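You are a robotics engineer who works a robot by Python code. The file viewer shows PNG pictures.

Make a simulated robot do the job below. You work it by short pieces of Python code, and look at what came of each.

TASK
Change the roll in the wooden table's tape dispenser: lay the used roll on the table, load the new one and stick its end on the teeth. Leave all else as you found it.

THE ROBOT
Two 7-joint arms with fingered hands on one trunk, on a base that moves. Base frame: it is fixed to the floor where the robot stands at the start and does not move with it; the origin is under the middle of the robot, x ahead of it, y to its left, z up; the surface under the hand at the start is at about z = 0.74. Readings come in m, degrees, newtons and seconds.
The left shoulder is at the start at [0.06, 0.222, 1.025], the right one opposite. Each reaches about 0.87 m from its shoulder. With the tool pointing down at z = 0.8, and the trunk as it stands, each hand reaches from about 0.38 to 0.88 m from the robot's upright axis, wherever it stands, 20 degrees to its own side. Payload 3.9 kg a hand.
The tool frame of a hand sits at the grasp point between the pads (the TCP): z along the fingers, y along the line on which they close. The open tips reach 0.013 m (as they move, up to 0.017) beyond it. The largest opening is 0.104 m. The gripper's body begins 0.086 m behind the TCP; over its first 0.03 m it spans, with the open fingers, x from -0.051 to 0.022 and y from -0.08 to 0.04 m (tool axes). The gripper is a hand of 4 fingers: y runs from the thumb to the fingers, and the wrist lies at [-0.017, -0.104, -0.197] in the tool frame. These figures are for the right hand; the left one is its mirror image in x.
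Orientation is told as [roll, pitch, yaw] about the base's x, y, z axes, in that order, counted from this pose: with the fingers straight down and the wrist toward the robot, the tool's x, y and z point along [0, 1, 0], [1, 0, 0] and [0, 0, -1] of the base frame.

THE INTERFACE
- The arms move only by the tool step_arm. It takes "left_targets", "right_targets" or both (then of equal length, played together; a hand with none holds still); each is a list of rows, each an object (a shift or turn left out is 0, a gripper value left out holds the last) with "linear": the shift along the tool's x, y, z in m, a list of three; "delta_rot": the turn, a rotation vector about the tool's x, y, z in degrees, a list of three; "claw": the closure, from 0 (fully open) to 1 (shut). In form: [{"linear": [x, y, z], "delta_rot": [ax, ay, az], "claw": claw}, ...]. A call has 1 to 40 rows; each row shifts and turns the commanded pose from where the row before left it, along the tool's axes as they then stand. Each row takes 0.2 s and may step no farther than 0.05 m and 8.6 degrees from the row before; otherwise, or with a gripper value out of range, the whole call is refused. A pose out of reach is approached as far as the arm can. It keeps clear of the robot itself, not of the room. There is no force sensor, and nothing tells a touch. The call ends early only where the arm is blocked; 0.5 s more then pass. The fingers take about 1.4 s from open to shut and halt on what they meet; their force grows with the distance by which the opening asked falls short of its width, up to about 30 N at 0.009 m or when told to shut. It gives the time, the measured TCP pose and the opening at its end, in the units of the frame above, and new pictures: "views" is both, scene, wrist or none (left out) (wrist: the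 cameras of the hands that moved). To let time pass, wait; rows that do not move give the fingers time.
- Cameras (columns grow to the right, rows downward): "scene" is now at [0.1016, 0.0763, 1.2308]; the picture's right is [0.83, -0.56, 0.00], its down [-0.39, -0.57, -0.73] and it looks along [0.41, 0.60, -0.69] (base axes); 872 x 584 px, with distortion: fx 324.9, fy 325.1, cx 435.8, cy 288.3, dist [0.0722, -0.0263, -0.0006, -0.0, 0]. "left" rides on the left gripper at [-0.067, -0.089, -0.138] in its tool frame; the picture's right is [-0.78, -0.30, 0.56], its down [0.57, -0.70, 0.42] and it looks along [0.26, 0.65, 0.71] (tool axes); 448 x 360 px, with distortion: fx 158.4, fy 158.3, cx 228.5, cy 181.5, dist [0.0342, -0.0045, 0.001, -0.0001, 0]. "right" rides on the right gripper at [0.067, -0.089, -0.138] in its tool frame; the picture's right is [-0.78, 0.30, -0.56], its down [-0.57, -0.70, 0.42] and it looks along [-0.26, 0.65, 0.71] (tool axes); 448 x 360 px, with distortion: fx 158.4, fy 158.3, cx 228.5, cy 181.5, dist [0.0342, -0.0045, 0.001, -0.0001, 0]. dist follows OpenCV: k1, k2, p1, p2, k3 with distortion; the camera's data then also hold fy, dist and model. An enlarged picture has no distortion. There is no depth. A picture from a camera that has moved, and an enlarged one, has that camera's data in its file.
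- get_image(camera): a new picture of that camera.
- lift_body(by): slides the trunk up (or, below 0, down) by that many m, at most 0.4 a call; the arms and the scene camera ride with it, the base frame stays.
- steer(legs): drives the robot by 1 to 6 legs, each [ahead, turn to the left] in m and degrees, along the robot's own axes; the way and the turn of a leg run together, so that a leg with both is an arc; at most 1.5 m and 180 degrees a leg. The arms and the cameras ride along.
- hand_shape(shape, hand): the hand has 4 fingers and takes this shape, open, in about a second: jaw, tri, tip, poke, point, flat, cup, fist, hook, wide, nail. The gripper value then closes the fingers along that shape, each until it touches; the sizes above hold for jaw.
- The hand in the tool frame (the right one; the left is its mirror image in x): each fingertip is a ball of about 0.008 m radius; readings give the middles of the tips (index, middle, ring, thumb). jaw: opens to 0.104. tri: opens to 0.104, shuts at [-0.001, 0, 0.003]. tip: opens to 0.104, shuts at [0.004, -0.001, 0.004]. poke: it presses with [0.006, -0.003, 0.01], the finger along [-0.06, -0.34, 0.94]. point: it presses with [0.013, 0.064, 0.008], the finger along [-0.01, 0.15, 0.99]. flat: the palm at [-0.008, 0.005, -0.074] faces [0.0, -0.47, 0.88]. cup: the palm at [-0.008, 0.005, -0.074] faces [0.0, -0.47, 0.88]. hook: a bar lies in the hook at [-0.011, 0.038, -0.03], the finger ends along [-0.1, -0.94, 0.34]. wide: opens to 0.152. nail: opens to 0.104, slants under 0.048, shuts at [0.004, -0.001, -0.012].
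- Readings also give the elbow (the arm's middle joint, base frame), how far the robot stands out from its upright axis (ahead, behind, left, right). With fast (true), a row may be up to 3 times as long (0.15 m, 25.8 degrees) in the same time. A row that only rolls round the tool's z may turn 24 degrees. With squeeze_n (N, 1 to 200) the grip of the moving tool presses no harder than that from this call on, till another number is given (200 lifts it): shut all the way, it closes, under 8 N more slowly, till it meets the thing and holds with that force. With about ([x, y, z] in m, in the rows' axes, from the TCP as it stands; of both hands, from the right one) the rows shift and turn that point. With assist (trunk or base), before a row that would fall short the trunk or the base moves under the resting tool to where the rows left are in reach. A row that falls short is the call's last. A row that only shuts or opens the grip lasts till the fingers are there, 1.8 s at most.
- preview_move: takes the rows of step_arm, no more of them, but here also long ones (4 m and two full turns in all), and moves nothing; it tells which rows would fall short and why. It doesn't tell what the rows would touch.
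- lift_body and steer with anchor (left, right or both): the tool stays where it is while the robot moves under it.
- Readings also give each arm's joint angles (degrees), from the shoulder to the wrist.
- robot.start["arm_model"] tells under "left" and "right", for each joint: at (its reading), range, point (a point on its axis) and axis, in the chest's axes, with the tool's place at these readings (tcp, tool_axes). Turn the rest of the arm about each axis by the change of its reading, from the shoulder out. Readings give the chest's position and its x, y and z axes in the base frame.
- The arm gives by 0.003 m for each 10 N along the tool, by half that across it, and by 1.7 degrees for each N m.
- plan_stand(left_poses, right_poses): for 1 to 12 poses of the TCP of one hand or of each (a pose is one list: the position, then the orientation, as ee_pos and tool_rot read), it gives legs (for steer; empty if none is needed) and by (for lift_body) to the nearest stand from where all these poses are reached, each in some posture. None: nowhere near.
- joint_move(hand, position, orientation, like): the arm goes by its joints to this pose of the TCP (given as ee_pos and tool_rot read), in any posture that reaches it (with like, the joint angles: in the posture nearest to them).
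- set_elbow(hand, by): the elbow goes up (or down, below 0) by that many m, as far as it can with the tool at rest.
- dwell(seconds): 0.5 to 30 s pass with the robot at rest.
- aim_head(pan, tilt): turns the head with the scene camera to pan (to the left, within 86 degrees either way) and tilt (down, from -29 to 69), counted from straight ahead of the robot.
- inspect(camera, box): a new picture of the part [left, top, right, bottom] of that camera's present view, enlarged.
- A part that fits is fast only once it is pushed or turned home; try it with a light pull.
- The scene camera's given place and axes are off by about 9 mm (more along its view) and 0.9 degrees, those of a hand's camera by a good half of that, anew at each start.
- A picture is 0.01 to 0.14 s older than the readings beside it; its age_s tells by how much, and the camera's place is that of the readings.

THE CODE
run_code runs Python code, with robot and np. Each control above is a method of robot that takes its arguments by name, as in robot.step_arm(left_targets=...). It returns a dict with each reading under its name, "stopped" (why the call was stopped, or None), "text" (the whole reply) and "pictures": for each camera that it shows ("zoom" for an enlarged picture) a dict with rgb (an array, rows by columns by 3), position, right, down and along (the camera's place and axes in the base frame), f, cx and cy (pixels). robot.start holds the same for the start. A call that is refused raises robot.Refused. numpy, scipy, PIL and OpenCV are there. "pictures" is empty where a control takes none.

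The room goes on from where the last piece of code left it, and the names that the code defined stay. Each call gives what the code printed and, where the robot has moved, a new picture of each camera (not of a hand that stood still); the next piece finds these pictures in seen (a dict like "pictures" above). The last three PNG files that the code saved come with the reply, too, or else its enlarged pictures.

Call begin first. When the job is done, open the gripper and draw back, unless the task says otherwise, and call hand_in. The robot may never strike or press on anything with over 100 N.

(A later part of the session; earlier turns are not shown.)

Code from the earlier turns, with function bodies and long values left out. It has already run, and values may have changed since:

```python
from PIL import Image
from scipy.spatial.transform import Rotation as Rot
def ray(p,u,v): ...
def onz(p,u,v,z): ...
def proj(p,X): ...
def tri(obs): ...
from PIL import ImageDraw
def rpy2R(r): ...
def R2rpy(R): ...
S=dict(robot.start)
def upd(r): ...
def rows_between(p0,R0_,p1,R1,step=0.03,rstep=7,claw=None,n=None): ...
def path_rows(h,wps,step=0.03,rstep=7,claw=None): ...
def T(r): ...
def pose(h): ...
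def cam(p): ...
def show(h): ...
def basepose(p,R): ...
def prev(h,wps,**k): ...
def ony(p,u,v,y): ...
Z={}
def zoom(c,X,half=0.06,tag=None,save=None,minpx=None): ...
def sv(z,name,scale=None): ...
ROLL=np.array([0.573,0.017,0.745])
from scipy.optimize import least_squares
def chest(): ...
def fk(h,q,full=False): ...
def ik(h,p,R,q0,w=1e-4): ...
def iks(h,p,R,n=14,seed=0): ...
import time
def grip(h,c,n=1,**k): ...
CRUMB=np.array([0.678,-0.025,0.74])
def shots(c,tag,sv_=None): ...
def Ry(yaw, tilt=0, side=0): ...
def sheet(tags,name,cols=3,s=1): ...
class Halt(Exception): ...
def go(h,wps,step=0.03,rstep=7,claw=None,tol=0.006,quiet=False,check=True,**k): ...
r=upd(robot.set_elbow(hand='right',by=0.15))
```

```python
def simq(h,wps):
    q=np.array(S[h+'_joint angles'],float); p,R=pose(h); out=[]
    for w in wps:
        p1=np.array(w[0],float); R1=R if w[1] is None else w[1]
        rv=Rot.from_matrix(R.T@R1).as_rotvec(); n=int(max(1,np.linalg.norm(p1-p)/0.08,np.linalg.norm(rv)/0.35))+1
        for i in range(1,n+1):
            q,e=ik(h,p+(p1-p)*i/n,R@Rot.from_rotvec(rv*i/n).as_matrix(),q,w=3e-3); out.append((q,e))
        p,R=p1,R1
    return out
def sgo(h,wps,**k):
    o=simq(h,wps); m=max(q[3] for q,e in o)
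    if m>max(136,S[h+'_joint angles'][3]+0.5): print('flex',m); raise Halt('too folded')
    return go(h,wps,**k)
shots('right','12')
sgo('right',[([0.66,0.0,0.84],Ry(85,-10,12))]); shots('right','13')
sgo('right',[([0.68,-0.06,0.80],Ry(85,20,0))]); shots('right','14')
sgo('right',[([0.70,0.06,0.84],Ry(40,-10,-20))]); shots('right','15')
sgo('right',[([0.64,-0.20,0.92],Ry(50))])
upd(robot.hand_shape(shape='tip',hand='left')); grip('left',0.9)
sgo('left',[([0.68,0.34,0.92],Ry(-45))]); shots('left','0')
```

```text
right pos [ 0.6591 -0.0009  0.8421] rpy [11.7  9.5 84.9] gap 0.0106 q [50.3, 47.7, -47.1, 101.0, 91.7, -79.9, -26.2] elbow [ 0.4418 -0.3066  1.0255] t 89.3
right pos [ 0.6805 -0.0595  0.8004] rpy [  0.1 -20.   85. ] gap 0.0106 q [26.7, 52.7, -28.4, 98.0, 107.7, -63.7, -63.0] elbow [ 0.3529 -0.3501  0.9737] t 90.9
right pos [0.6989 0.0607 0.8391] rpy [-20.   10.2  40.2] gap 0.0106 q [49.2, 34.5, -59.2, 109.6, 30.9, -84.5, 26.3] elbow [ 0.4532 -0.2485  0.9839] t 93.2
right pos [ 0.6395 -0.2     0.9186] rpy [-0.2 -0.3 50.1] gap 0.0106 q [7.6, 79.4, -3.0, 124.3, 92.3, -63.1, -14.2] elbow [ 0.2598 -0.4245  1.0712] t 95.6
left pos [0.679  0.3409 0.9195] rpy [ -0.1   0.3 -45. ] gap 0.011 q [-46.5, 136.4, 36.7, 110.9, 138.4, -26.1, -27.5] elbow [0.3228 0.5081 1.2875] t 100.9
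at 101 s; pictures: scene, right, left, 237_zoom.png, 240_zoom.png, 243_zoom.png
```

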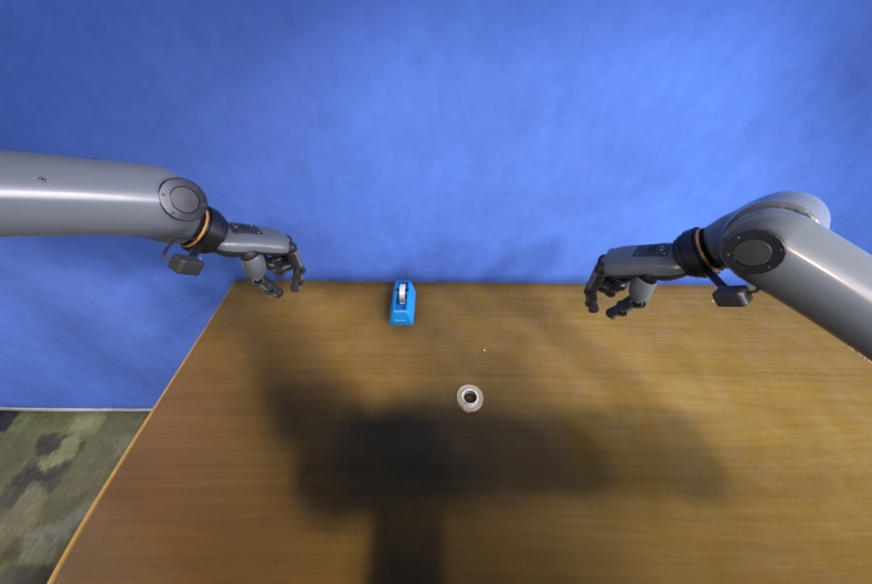

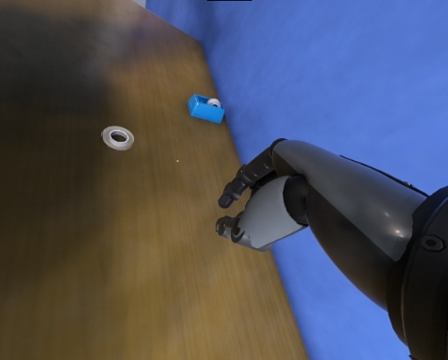

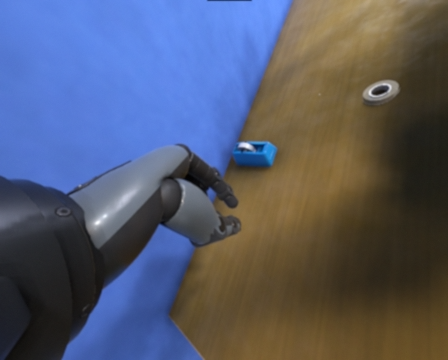

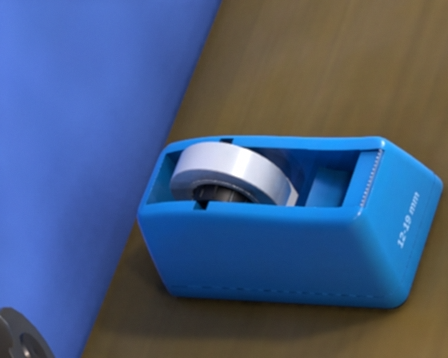

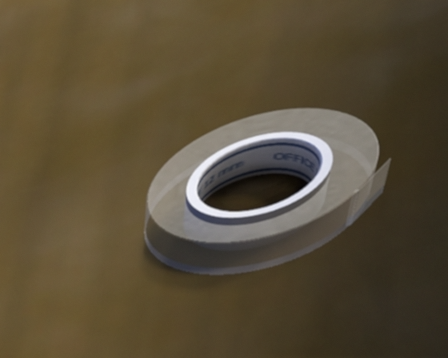

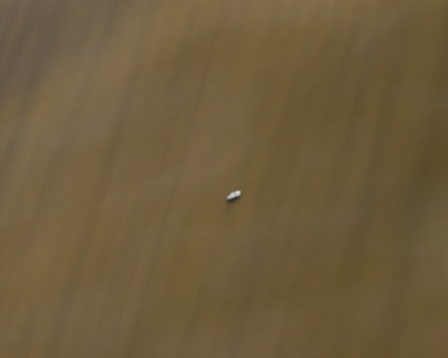

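```python
upd(robot.set_elbow(hand='left',by=-0.22)); show('left')
sgo('left',[([0.79,0.21,0.86],Ry(-70))]); shots('left','1')
sgo('left',[([0.80,0.12,0.85],Ry(-75))]); shots('left','2')
sgo('left',[([0.80,0.19,0.85],Ry(-25))]); shots('left','3')
sgo('left',[([0.80,0.25,0.85],Ry(-60,15)),([0.81,0.24,0.80],Ry(-72,25))]); shots('left','4')
sgo('left',[([0.74,0.22,0.87],Ry(-60,10)),([0.66,0.08,0.83],Ry(-60,0))]); shots('left','5')
sgo('left',[([0.68,0.05,0.83],Ry(-20,-10,15))]); shots('left','6')
sgo('left',[([0.66,0.04,0.83],Ry(-80,-10,-15))]); shots('left','7')
sgo('left',[([0.65,0.10,0.80],Ry(-75,20,0))]); shots('left','8')
sgo('left',[([0.66,0.34,0.92],Ry(-50))])
sheet([t for t in Z if t.startswith('l_r_')],'a.png'); sheet([t for t in Z if t.startswith('l_c_')],'b.png'); sheet([t for t in Z if t.startswith('l_d_')],'c.png',3)
```

```text
left pos [0.6786 0.3411 0.9198] rpy [ -0.2   0.2 -45.3] gap 0.011 q [-64.8, 128.6, 57.1, 111.9, 120.4, -31.5, -17.2] elbow [0.3106 0.5381 1.2513] t 101.9
left hand would fall short: row 3, 4, 5, 6, 7 (row 3: joint 1, 2 at its end (1 is at the shoulder); short by 0.009 m and 1.0 degrees; another posture of the arm reaches the last pose; with assist the robot looks for a place from which the rows are in reach)
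left fingertips at the last pose, as now bent (base frame): [[0.68, 0.444, 0.857], [0.684, 0.468, 0.907], [0.697, 0.483, 0.915], [0.669, 0.469, 0.858]]
Traceback (most recent call last):
  File "code20", line 2, in <module>
    sgo('left',[([0.79,0.21,0.86],Ry(-70))]); shots('left','1')
    ~~~^^^^^^^^^^^^^^^^^^^^^^^^^^^^^^^^^^^^^
  File "code19", line 13, in sgo
    return go(h,wps,**k)
  File "code18", line 7, in go
    if not t.startswith('every row is in reach'): print(t); raise Halt('preview')
                                                            ^^^^^^^^^^^^^^^^^^^^^
Halt: preview
at 102 s; pictures: scene
```

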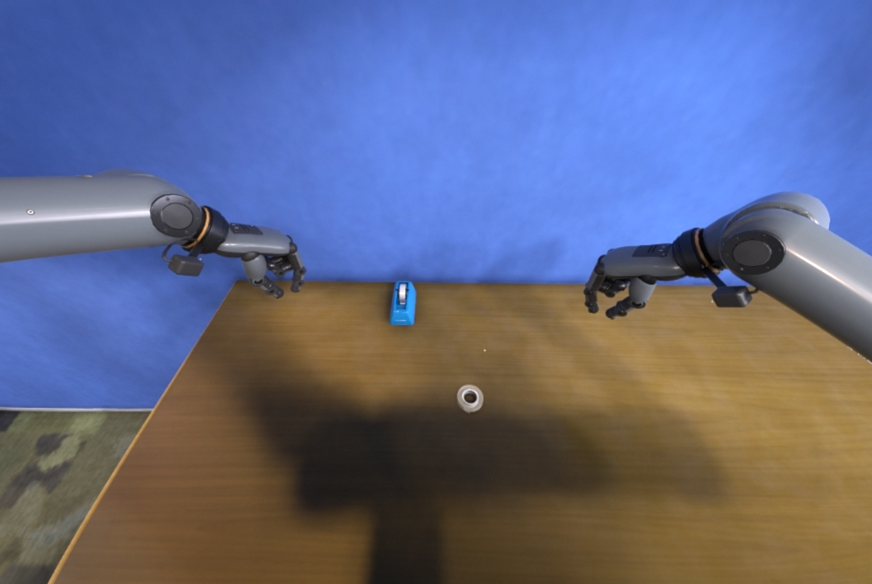

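```python
def jm(h,p,R,like):
    q,e=ik(h,np.array(p,float),R,np.array(like,float),w=3e-3); print('ik',np.round(q),e,fk(h,q,True)[2][3])
    bp=basepose(p,R); r=upd(robot.joint_move(hand=h,position=bp[:3],orientation=bp[3:],like=[float(x) for x in q])); show(h); return r
jm('left',[0.66,0.30,0.93],Ry(-45),[30,55,-30,115,70,-70,0])
```

```text
ik [ 21.  65. -13. 126.  75. -72.   1.] 4.48064862541267e-06 [0.3095 0.5578 1.0189]
left pos [0.6597 0.2992 0.9305] rpy [ -0.1   0.2 -45.1] gap 0.011 q [20.5, 65.9, -12.9, 126.3, 75.7, -72.1, 1.6] elbow [0.3112 0.5578 1.0261] t 105.0
at 105 s; pictures: scene, left
```

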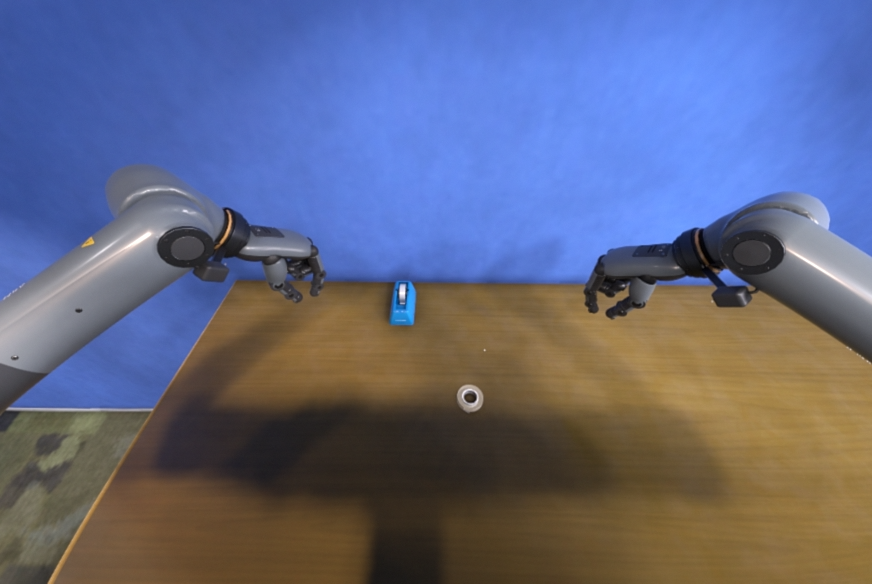

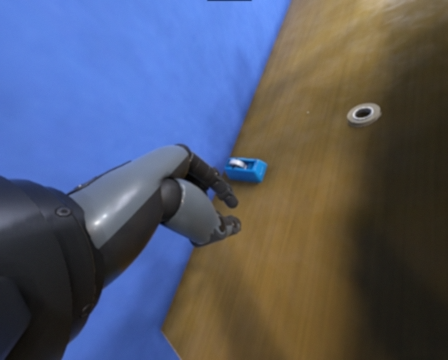

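```python
sgo('left',[([0.79,0.19,0.86],Ry(-70))]); shots('left','1')
sgo('left',[([0.80,0.12,0.85],Ry(-75))]); shots('left','2')
sgo('left',[([0.80,0.19,0.85],Ry(-25))]); shots('left','3')
sgo('left',[([0.80,0.25,0.85],Ry(-60,15)),([0.81,0.24,0.80],Ry(-72,25))]); shots('left','4')
sgo('left',[([0.74,0.22,0.87],Ry(-60,10)),([0.66,0.08,0.83],Ry(-60,0))]); shots('left','5')
sgo('left',[([0.68,0.05,0.83],Ry(-20,-10,15))]); shots('left','6')
sgo('left',[([0.66,0.04,0.83],Ry(-80,-10,-15))]); shots('left','7')
sgo('left',[([0.65,0.10,0.80],Ry(-75,20,0))]); shots('left','8')
sgo('left',[([0.66,0.30,0.92],Ry(-50))])
sheet([t for t in Z if t.startswith('l_r_')],'a.png'); sheet([t for t in Z if t.startswith('l_c_')],'b.png'); sheet([t for t in Z if t.startswith('l_d_')],'c.png',3)
```

```text
left pos [0.7929 0.1899 0.86  ] rpy [  0.1  -0.2 -69.9] gap 0.011 q [50.5, 38.8, -35.9, 83.0, 79.3, -72.6, -32.8] elbow [0.4509 0.4337 1.0074] t 106.8
left pos [0.7974 0.1206 0.8515] rpy [ -0.1  -0.1 -74.6] gap 0.011 q [56.1, 29.8, -39.9, 74.8, 77.9, -71.7, -35.1] elbow [0.4766 0.3873 1.0081] t 107.9
left pos [0.8006 0.1913 0.8494] rpy [  0.1   0.  -25.3] gap 0.011 q [42.4, 37.4, -39.2, 95.3, 42.1, -68.3, 23.0] elbow [0.4284 0.4352 0.9698] t 109.9
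left pos [0.8112 0.2392 0.7998] rpy [  0.2 -25.1 -72.4] gap 0.011 q [40.6, 35.5, -21.4, 65.5, 100.7, -66.6, -68.7] elbow [0.4238 0.4395 0.9676] t 112.2
left pos [0.6585 0.0796 0.8299] rpy [ -0.1   0.2 -59.8] gap 0.011 q [38.9, 39.7, -48.2, 115.3, 52.9, -66.8, 7.2] elbow [0.4089 0.4491 0.9619] t 114.6
left pos [0.6822 0.0497 0.8281] rpy [ 15.1   9.8 -19.8] gap 0.011 q [50.5, 21.2, -60.2, 101.2, 25.0, -95.2, 47.3] elbow [0.4589 0.3486 0.9605] t 116.4
left pos [0.6599 0.0414 0.8311] rpy [-15.1   9.9 -80.4] gap 0.011 q [51.1, 23.7, -44.0, 90.0, 75.8, -85.2, -14.6] elbow [0.4645 0.3637 0.9739] t 118.6
left pos [0.6499 0.098  0.8019] rpy [ -0.2 -19.9 -74.5] gap 0.011 q [19.9, 37.2, -31.9, 113.5, 72.7, -55.4, -33.4] elbow [0.335  0.4584 0.9067] t 120.0
left pos [0.6582 0.3008 0.916 ] rpy [  0.2  -0.4 -50. ] gap 0.011 q [18.6, 60.4, -10.3, 124.5, 75.6, -75.3, -6.5] elbow [0.3106 0.5453 0.9963] t 122.0
at 122 s; pictures: scene, left, a.png, b.png, c.png
```

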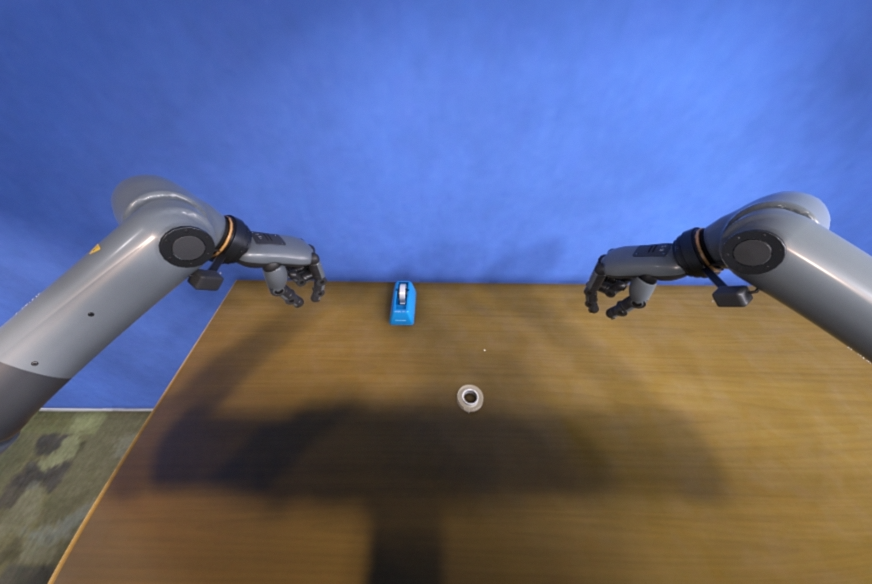

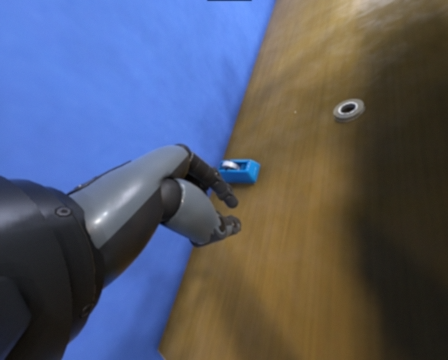

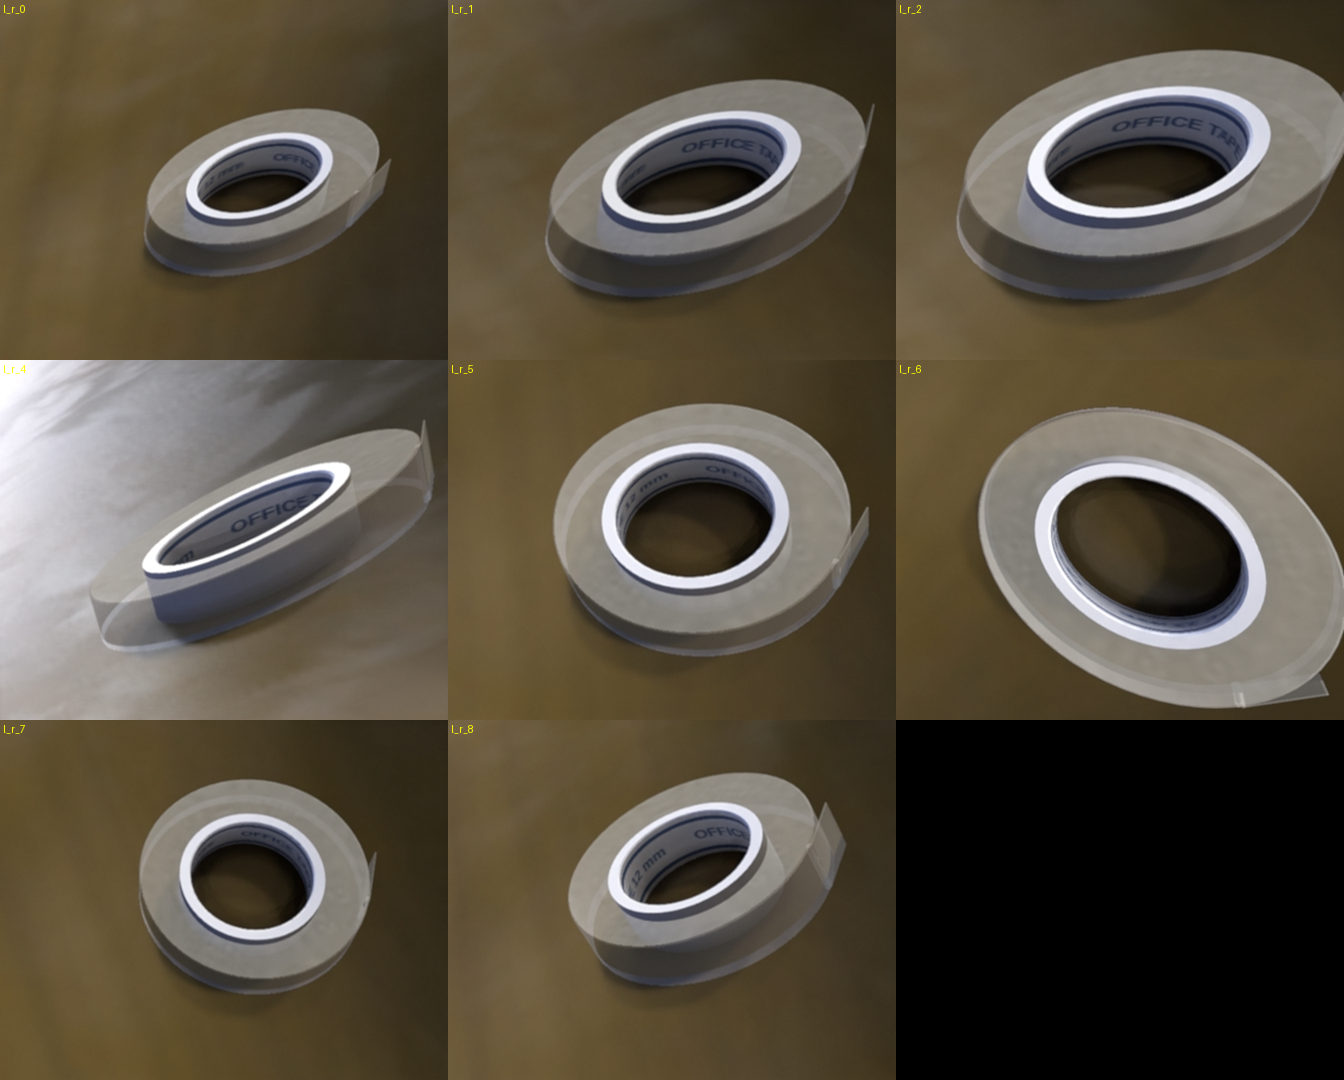

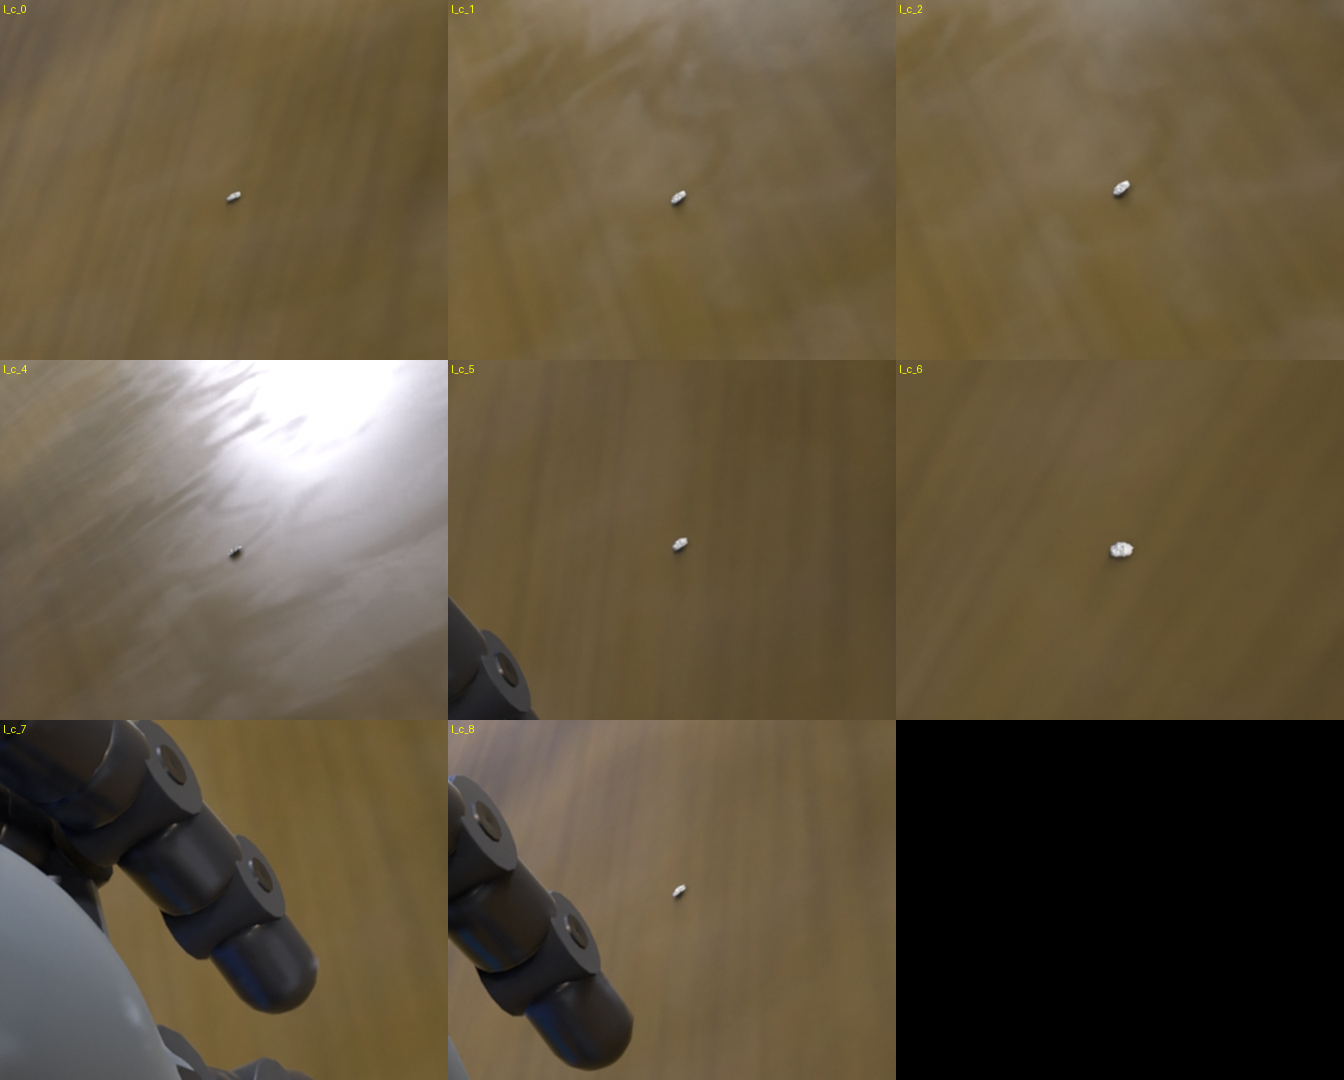

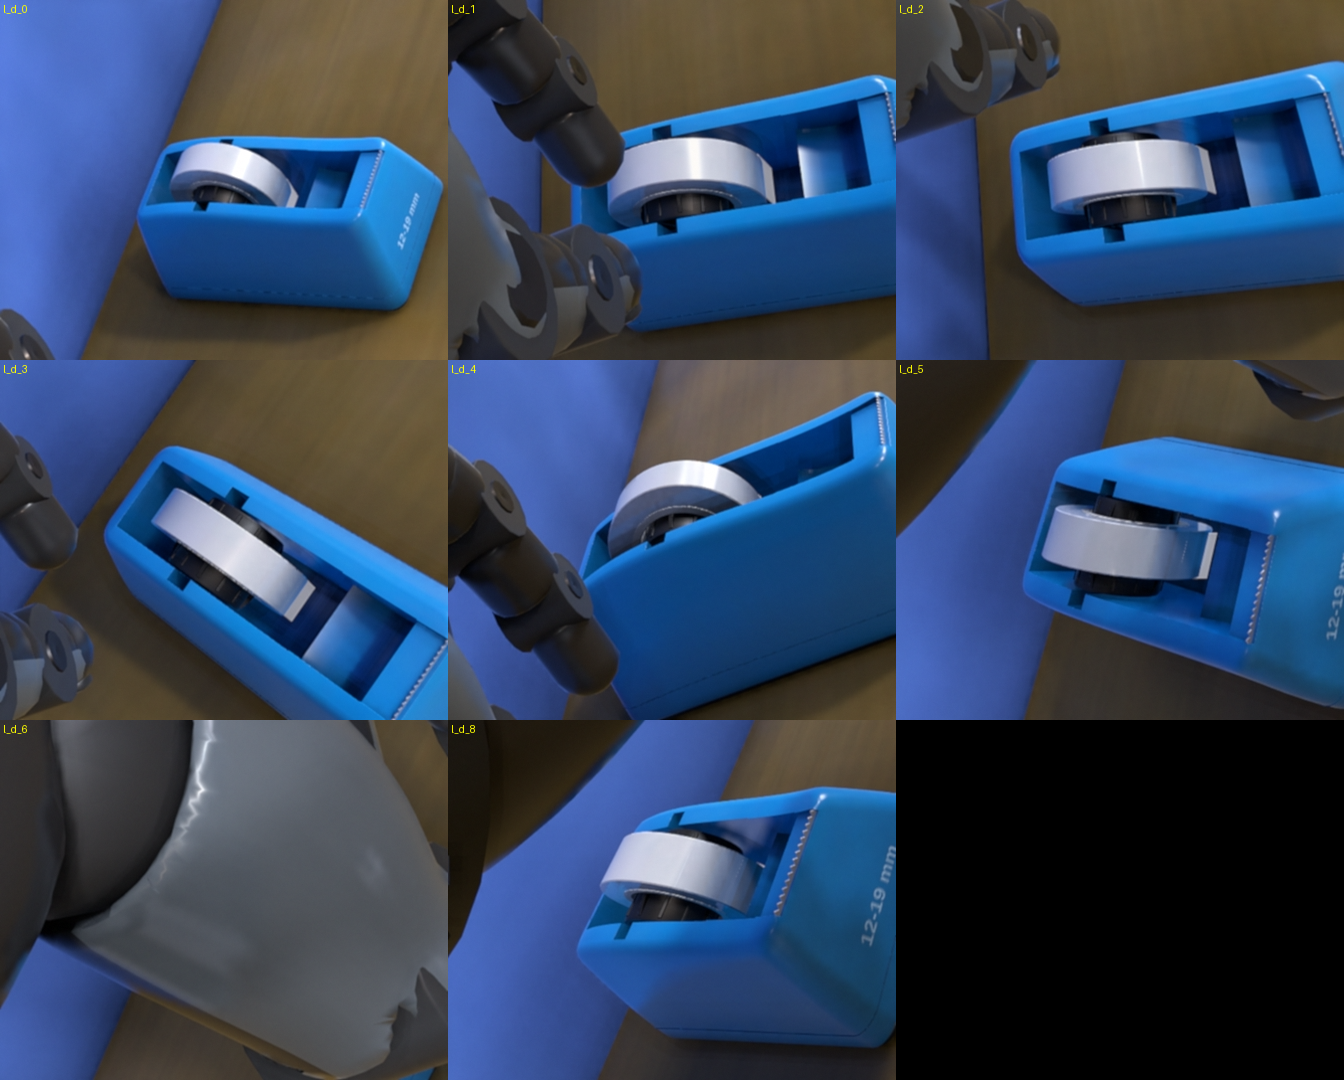

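```python
for i,(pa,ti) in enumerate([(0,45),(25,35),(-20,55),(5,45)]):
    upd(robot.aim_head(pan=pa,tilt=ti)); shots('scene',str(i))
sv(Z['l_d_2'],'a.png'); sv(Z['l_d_3'],'b.png'); sv(Z['l_d_5'],'c.png')
```

```text
at 127 s; pictures: scene, a.png, b.png, c.png
```

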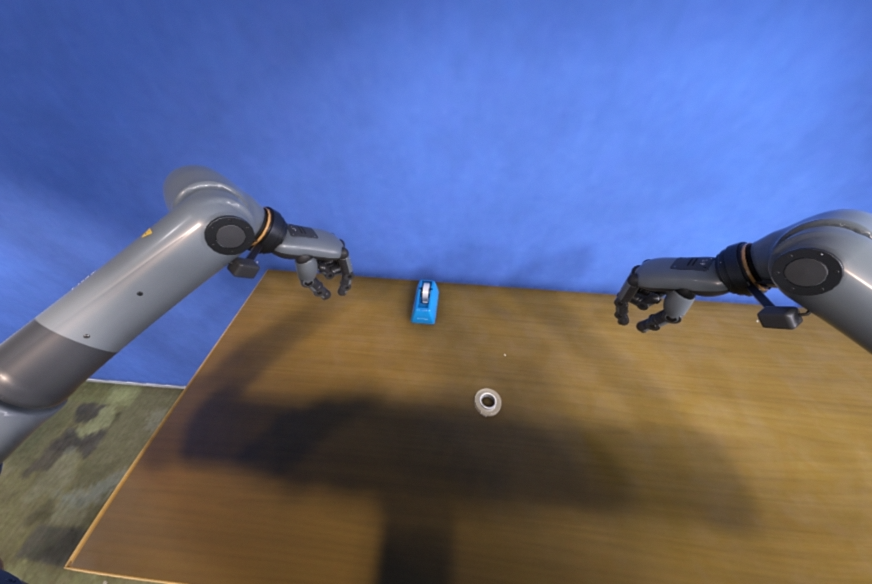

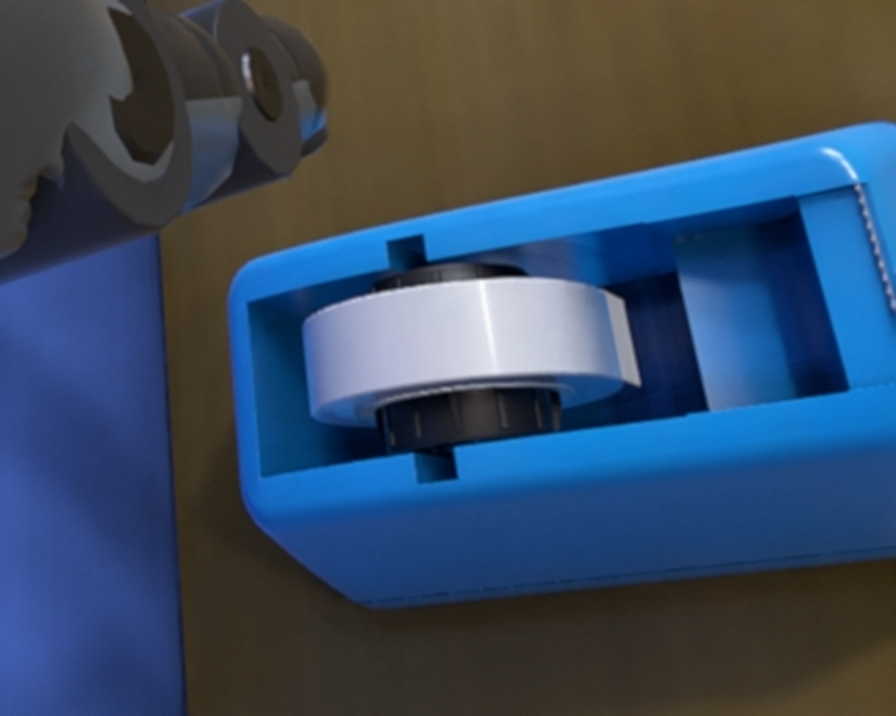

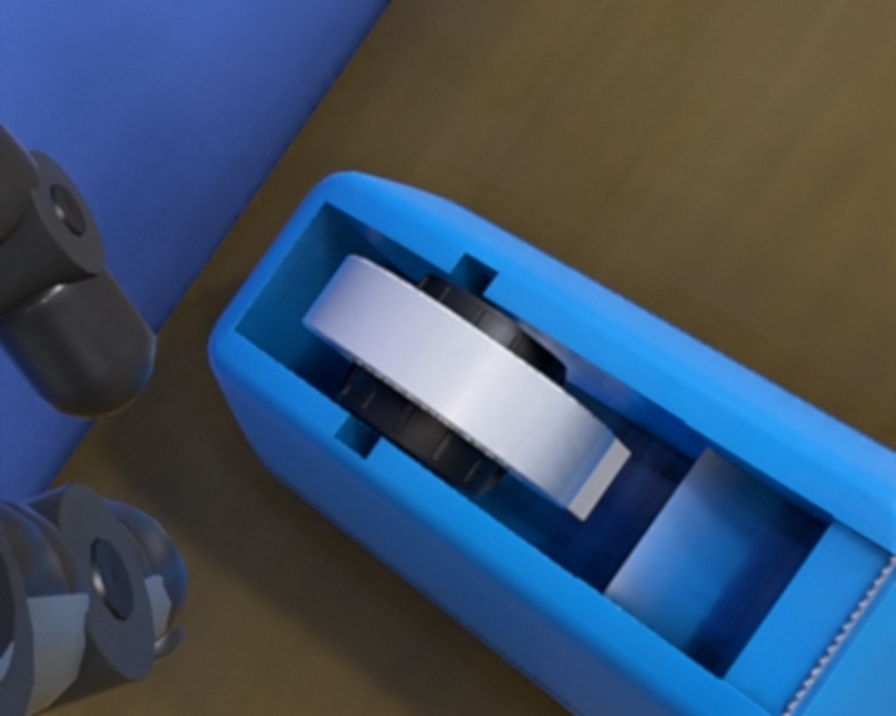

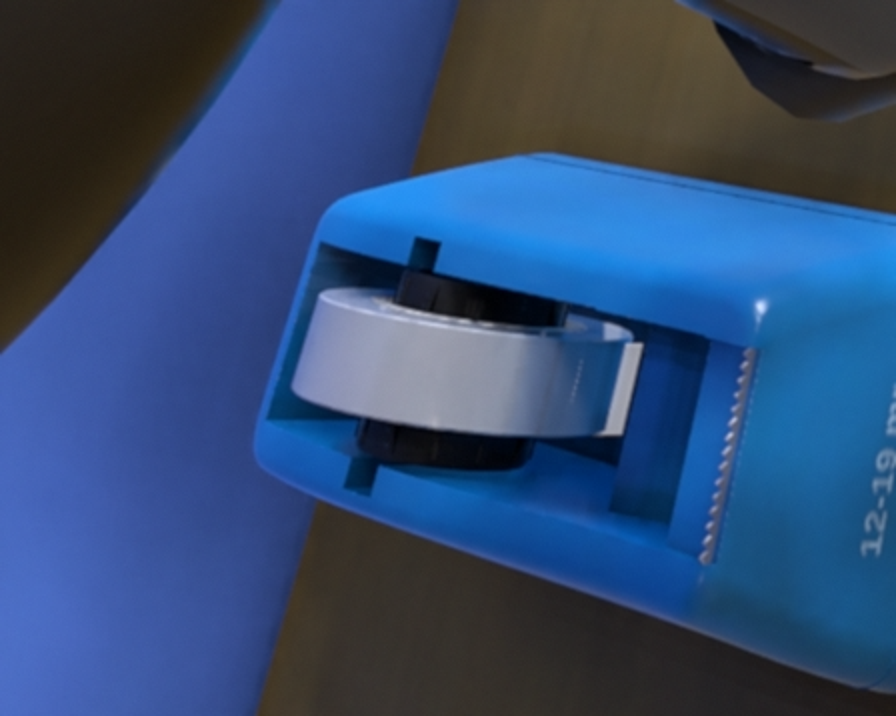

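```python
sv(Z['s_d_3'],'a.png'); sv(Z['l_d_4'],'b.png'); sv(Z['r_d_7'],'c.png')
```

```text
at 127 s; pictures: a.png, b.png, c.png
```

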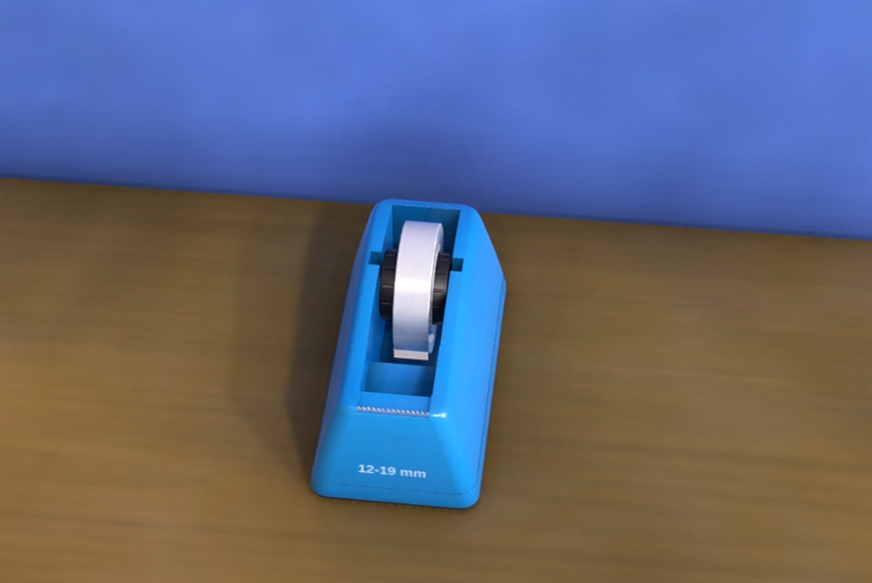

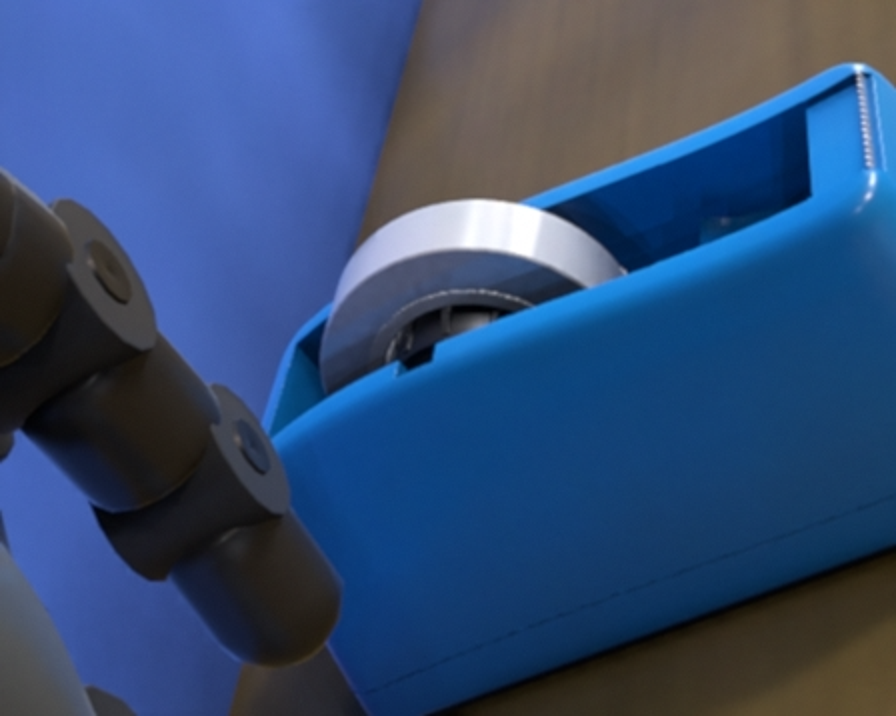

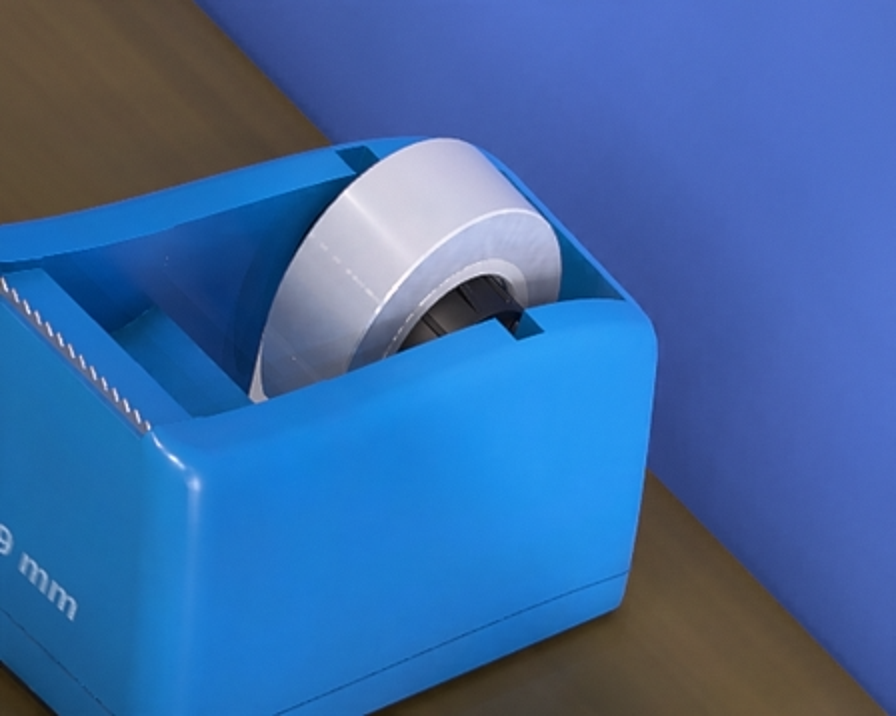

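```python
from scipy.ndimage import map_coordinates, gaussian_filter, label
from scipy.optimize import minimize
OBS=[]
def ann(tag,s,**pts):
    for k,(u,v) in pts.items(): OBS.append((tag,k,(u+0.5)/s-0.5,(v+0.5)/s-0.5))
ann('r_d_2',2,A=(656,379),B=(582,547),SLf=(501,229),SLb=(534,251),SRf=(375,448),SRb=(414,472),FL=(163,45))
ann('r_d_3',2,A=(568,189),B=(653,329),SLf=(380,241),SLb=(418,226),SRf=(501,449),SRb=(537,428),FL=(5,467),FR=(103,639))
ann('r_d_1',2,FL=(116,78),B=(633,474),SRf=(436,406),SRb=(474,422))
ann('r_d_4',2,FL=(97,41),B=(637,432),SRf=(454,317),SRb=(490,334))
ann('r_d_7',2,SLf=(334,148),SLb=(362,145),SRf=(515,340),SRb=(544,333),B=(628,300),FL=(42,268))
ann('l_d_2',2,B=(247,303),A=(261,477),SRb=(387,241),SRf=(424,235),SLb=(418,484),SLf=(457,479),FR=(797,196))
ann('l_d_3',2,B=(327,202),A=(234,329),SRb=(465,253),SRf=(498,273),SLb=(334,434),SLf=(366,458),FR=(835,520),FL=(724,678))
ann('l_d_5',2,B=(320,242),A=(266,419),SRb=(415,237),SRf=(441,242),SLb=(343,488),SLf=(371,496))
ann('l_d_4',2,SLb=(397,376),SLf=(433,361),FR=(806,108))
ann('s_d_3',1,A=(392,205),B=(460,210),SLb=(371,251),SLf=(369,264),SRb=(464,258),SRf=(462,271),FL=(365,391),FR=(432,396))
ann('s_d0',1,A=(385,200),B=(461,202),SLb=(363,247),SLf=(361,260),SRb=(468,249),SRf=(466,262),FL=(364,391),FR=(439,393))
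def crumb(z):
    b=z['rgb'][:,:,2].astype(float); uv=proj(z,CRUMB)[0]
    yy,xx=np.mgrid[:b.shape[0],:b.shape[1]]
    m=(b>130)&(z['rgb'][:,:,0]>130)&(np.hypot(xx-uv[0],yy-uv[1])<0.02*z['f']/np.linalg.norm(CRUMB-z['position']))
    L,n=label(m)
    if n==0: return None
    s=[(L==i).sum() for i in range(1,n+1)]; mm=L==(1+int(np.argmax(s)))
    return xx[mm].mean(),yy[mm].mean(),mm.sum()
def ringfit(z,c0,zt=0.752,ri=0.013,ro=0.0155):
    g=z['rgb'][:,:,2].astype(float); th=np.linspace(0,2*np.pi,120,endpoint=False); cs=np.stack([np.cos(th),np.sin(th),0*th],1)
    def samp(G,c,r):
        uv=proj(z,c+r*cs); return map_coordinates(G,[uv[:,1],uv[:,0]],order=1,mode='constant',cval=np.nan)
    def cost(x,G,d):
        c=np.array([x[0]*1e-3,x[1]*1e-3,zt]); s=x[2]/15
        return -np.nansum(samp(G,c,s*ri+d)-samp(G,c,s*ri-d))-np.nansum(samp(G,c,s*ro-d)-samp(G,c,s*ro+d))
    G=gaussian_filter(g,3); best=min(([c0[0]*1e3+a,c0[1]*1e3+b,15] for a in np.arange(-14,14.1,1) for b in np.arange(-14,14.1,1)),key=lambda x:cost(x,G,0.0012))
    x=minimize(cost,best,args=(G,0.001),method='Nelder-Mead',options=dict(initial_simplex=np.array(best)+np.r_[np.zeros((1,3)),0.5*np.eye(3)])).x
    x=minimize(cost,x,args=(gaussian_filter(g,1.5),0.0003),method='Nelder-Mead',options=dict(initial_simplex=x+np.r_[np.zeros((1,3)),0.2*np.eye(3)])).x
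    return np.array([x[0]*1e-3,x[1]*1e-3,zt]),x[2]/15
for t,z in Z.items():
    if t[1:4]=='_c_' and t not in('l_c_4','l_c_7'):
        c=crumb(z)
        if c: OBS.append((t,'crumb',c[0],c[1])); print(t,onz(z,c[0],c[1],0.741),c[2])
    if t[1:3]=='_r':
        c,s=ringfit(z,ROLL); uv=proj(z,c)[0]; OBS.append((t,'ring',uv[0],uv[1])); print(t,c,round(s,3))
```

```text
s_r0 [0.569  0.0172 0.752 ] 0.991
r_r_0 [0.5619 0.0143 0.752 ] 1.0
r_c_0 [ 0.6733 -0.0247  0.741 ] 52
r_c_5 [ 0.6726 -0.0282  0.741 ] 599
r_r_6 [0.5613 0.012  0.752 ] 1.004
r_c_6 [ 0.6729 -0.0274  0.741 ] 408
r_r_7 [0.562  0.0133 0.752 ] 1.005
r_c_7 [ 0.6743 -0.0262  0.741 ] 189
r_r_8 [0.5617 0.0144 0.752 ] 0.995
r_c_8 [ 0.6731 -0.0252  0.741 ] 92
r_r_9 [0.5607 0.0148 0.752 ] 1.001
r_c_9 [ 0.6732 -0.0244  0.741 ] 84
r_r_10 [0.5606 0.0136 0.752 ] 0.992
r_c_10 [ 0.6725 -0.0253  0.741 ] 82
r_r_11 [0.5624 0.0133 0.752 ] 1.0
r_c_11 [ 0.6745 -0.0257  0.741 ] 83
r_r_12 [0.5619 0.0139 0.752 ] 0.998
r_c_12 [ 0.6731 -0.0251  0.741 ] 182
r_r_13 [0.5628 0.0118 0.752 ] 1.004
r_c_13 [ 0.6745 -0.0279  0.741 ] 201
r_r_14 [0.5613 0.0116 0.752 ] 1.001
r_c_14 [ 0.6727 -0.0278  0.741 ] 192
r_r_15 [0.563  0.0123 0.752 ] 0.989
r_c_15 [ 0.6736 -0.0267  0.741 ] 187
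l_r_0 [0.5678 0.0238 0.752 ] 0.965
l_c_0 [ 0.6753 -0.0166  0.741 ] 55
l_r_1 [0.5722 0.0209 0.752 ] 0.96
l_c_1 [ 0.6787 -0.0192  0.741 ] 92
l_r_2 [0.5715 0.0166 0.752 ] 0.967
l_c_2 [ 0.6787 -0.0236  0.741 ] 126
l_r_4 [0.5736 0.0243 0.752 ] 0.943
l_r_5 [0.5694 0.0147 0.752 ] 0.968
l_c_5 [ 0.6773 -0.025   0.741 ] 99
l_r_6 [0.5709 0.0151 0.752 ] 0.963
l_c_6 [ 0.6779 -0.024   0.741 ] 242
l_r_7 [0.5684 0.0145 0.752 ] 0.96
l_r_8 [0.5685 0.0122 0.752 ] 0.966
l_c_8 [ 0.6766 -0.0285  0.741 ] 70
s_r_0 [0.5695 0.0186 0.752 ] 0.991
s_c_0 [ 0.6799 -0.0205  0.741 ] 91
s_r_1 [0.5665 0.0207 0.752 ] 0.987
s_c_1 [ 0.676  -0.0179  0.741 ] 155
s_r_2 [0.5717 0.0163 0.752 ] 0.997
s_c_2 [ 0.6828 -0.0233  0.741 ] 87
s_r_3 [0.5689 0.0189 0.752 ] 0.99
s_c_3 [ 0.679  -0.0201  0.741 ] 92
at 127 s; pictures: none, as the robot has not moved
```

```python
def corr(z,x):
    A=np.stack([z['right'],z['down'],z['along']],1); q=dict(z)
    q['position']=z['position']+A@x[:3]; B=A@Rot.from_rotvec(x[3:6]).as_matrix()
    q['right'],q['down'],q['along']=B[:,0],B[:,1],B[:,2]; return q
names=sorted({o[1] for o in OBS}); cams=['right','left','scene']
X0={n:tri([(Z[t],u,v) for t,k,u,v in OBS if k==n])[0] for n in names}
def viewkey(t): z=Z[t]; return (z['cam'],)+tuple(np.round(z['position'],4))
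views=sorted({viewkey(o[0]) for o in OBS}); vi={v:i for i,v in enumerate(views)}
def unpack(x):
    C={c:x[6*i:6*i+6] for i,c in enumerate(cams)}; P={n:x[18+3*i:21+3*i] for i,n in enumerate(names)}
    V=x[18+3*len(names):].reshape(-1,6); return C,P,V
def res(x):
    C,P,V=unpack(x); r=[]; cache={}
    for t,k,u,v in OBS:
        if t not in cache: cache[t]=corr(Z[t],C[Z[t]['cam']]+V[vi[viewkey(t)]])
        z=cache[t]; r+=list((proj(z,P[k])[0]-[u,v])/(0.7 if k not in('crumb',) else 1.5))
    for c in cams: r+=list(C[c][:3]/0.006)+list(C[c][3:]/0.012)
    r+=list((V[:,:3]/0.0004).ravel())+list((V[:,3:]/0.0015).ravel())
    return np.array(r)
x0=np.r_[np.zeros(18),np.concatenate([X0[n] for n in names]),np.zeros(6*len(views))]
t=time.time(); s=least_squares(res,x0,x_scale=1e-3,max_nfev=8); print(time.time()-t,s.cost,len(s.fun))
C,P,V=unpack(s.x); cov=np.linalg.inv(s.jac.T@s.jac); sd=np.sqrt(np.diag(cov))
for i,c in enumerate(cams): print(c,C[c][:3]*1e3,np.degrees(C[c][3:]),'sd',sd[6*i:6*i+3]*1e3,np.degrees(sd[6*i+3:6*i+6]))
for i,n in enumerate(names): print(n,P[n],sd[18+3*i:21+3*i]*1e3)
for v,i in vi.items(): print(v[0],np.round(V[i,:3]*1e3,2),np.round(np.degrees(V[i,3:]),2))
rr=s.fun[:2*len(OBS)].reshape(-1,2)
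for o,r_ in zip(OBS,rr):
    if np.linalg.norm(r_)>2: print(o[:2],r_)
```

```text
15.127093076705933 108.76027917506227 428
right [ 1.0977 -1.584   4.0898] [-0.5448 -0.0565  0.0282] sd [0.6933 0.5249 0.5261] [0.0855 0.1166 0.0862]
left [-0.3335 -0.1149 -7.0954] [ 0.0877  0.0682 -0.5953] sd [0.6732 0.669  0.6013] [0.1277 0.1217 0.0799]
scene [-4.476  -1.9491 -2.3918] [-0.5082  0.7368 -0.5146] sd [1.8378 1.8278 1.0321] [0.1485 0.1495 0.1172]
A [0.8354 0.1683 0.7851] [0.4421 0.3619 0.6837]
B [0.8355 0.1447 0.785 ] [0.3857 0.3492 0.6134]
FL [0.7526 0.168  0.7819] [0.3028 0.2994 0.6174]
FR [0.7527 0.1456 0.7815] [0.2972 0.2949 0.5925]
SLb [0.8095 0.1723 0.7878] [0.3521 0.3392 0.6086]
SLf [0.8038 0.1723 0.7875] [0.3443 0.335  0.607 ]
SRb [0.8094 0.141  0.7877] [0.3447 0.3259 0.6068]
SRf [0.8038 0.1411 0.7872] [0.3376 0.3215 0.6059]
crumb [ 0.6749 -0.0266  0.7411] [0.312  0.2918 0.5699]
ring [0.5648 0.013  0.7519] [0.2837 0.268  0.5359]
left [ 0.34  0.54 -0.21] [-0.11  0.06  0.05]
left [ 0.39 -0.22  0.19] [0.06 0.12 0.08]
left [-0.07 -0.21  0.01] [ 0.04 -0.01 -0.06]
left [ 0.29  0.6  -0.72] [-0.1   0.11  0.05]
left [-0.03 -0.57  0.05] [ 0.11 -0.01 -0.05]
left [-0.08  0.2  -0.25] [-0.08 -0.05 -0.08]
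left [-0.19 -0.43  0.06] [ 0.08 -0.04 -0.1 ]
left [-1.15  0.24 -0.15] [ 0.01 -0.13  0.09]
left [ 0.51 -0.16  0.99] [-0.01 -0.06  0.02]
right [0.61 0.08 0.47] [-0.    0.08 -0.02]
right [ 0.15 -0.49  0.16] [0.05 0.04 0.03]
right [ 0.19 -0.23  0.12] [0.07 0.07 0.03]
right [-0.02 -0.05 -0.14] [ 0.06 -0.01 -0.01]
right [-0.47 -0.17 -0.35] [ 0.01 -0.06  0.03]
right [-0.39 -0.24  0.26] [-0.02 -0.05  0.04]
right [-0.24 -0.11 -0.69] [-0.02 -0.08  0.01]
right [0.33 0.68 0.15] [-0.07  0.05 -0.07]
right [0.08 0.   0.1 ] [-0.    0.03  0.  ]
right [0.31 0.17 0.16] [-0.03  0.07 -0.01]
right [-0.09 -0.25  0.11] [ 0.06 -0.01  0.03]
right [0.11 0.04 0.06] [ 0.    0.02 -0.01]
right [-0.85 -0.04 -0.42] [-0.02 -0.15  0.05]
right [-0.05  0.39  0.19] [-0.07 -0.01 -0.01]
right [ 0.46  0.31 -0.1 ] [-0.05  0.06  0.02]
right [-0.14 -0.11 -0.05] [ 0.06 -0.05 -0.1 ]
scene [ 0.13  0.06 -0.01] [-0.02  0.07 -0.01]
scene [-0.11 -0.08  0.12] [ 0.06 -0.06  0.03]
scene [-0.07 -0.05  0.14] [-0.02 -0.02 -0.02]
scene [ 0.02 -0.   -0.01] [ 0.    0.01 -0.  ]
scene [ 0.01  0.06 -0.25] [-0.03  0.01 -0.  ]
('r_d_2', 'FL') [-2.4931  2.2961]
('r_d_4', 'SRb') [1.6916 1.2834]
('s_d_3', 'FL') [-2.8533 -0.7941]
('s_d0', 'FL') [-3.9213  0.0691]
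at 127 s; pictures: none, as the robot has not moved
```

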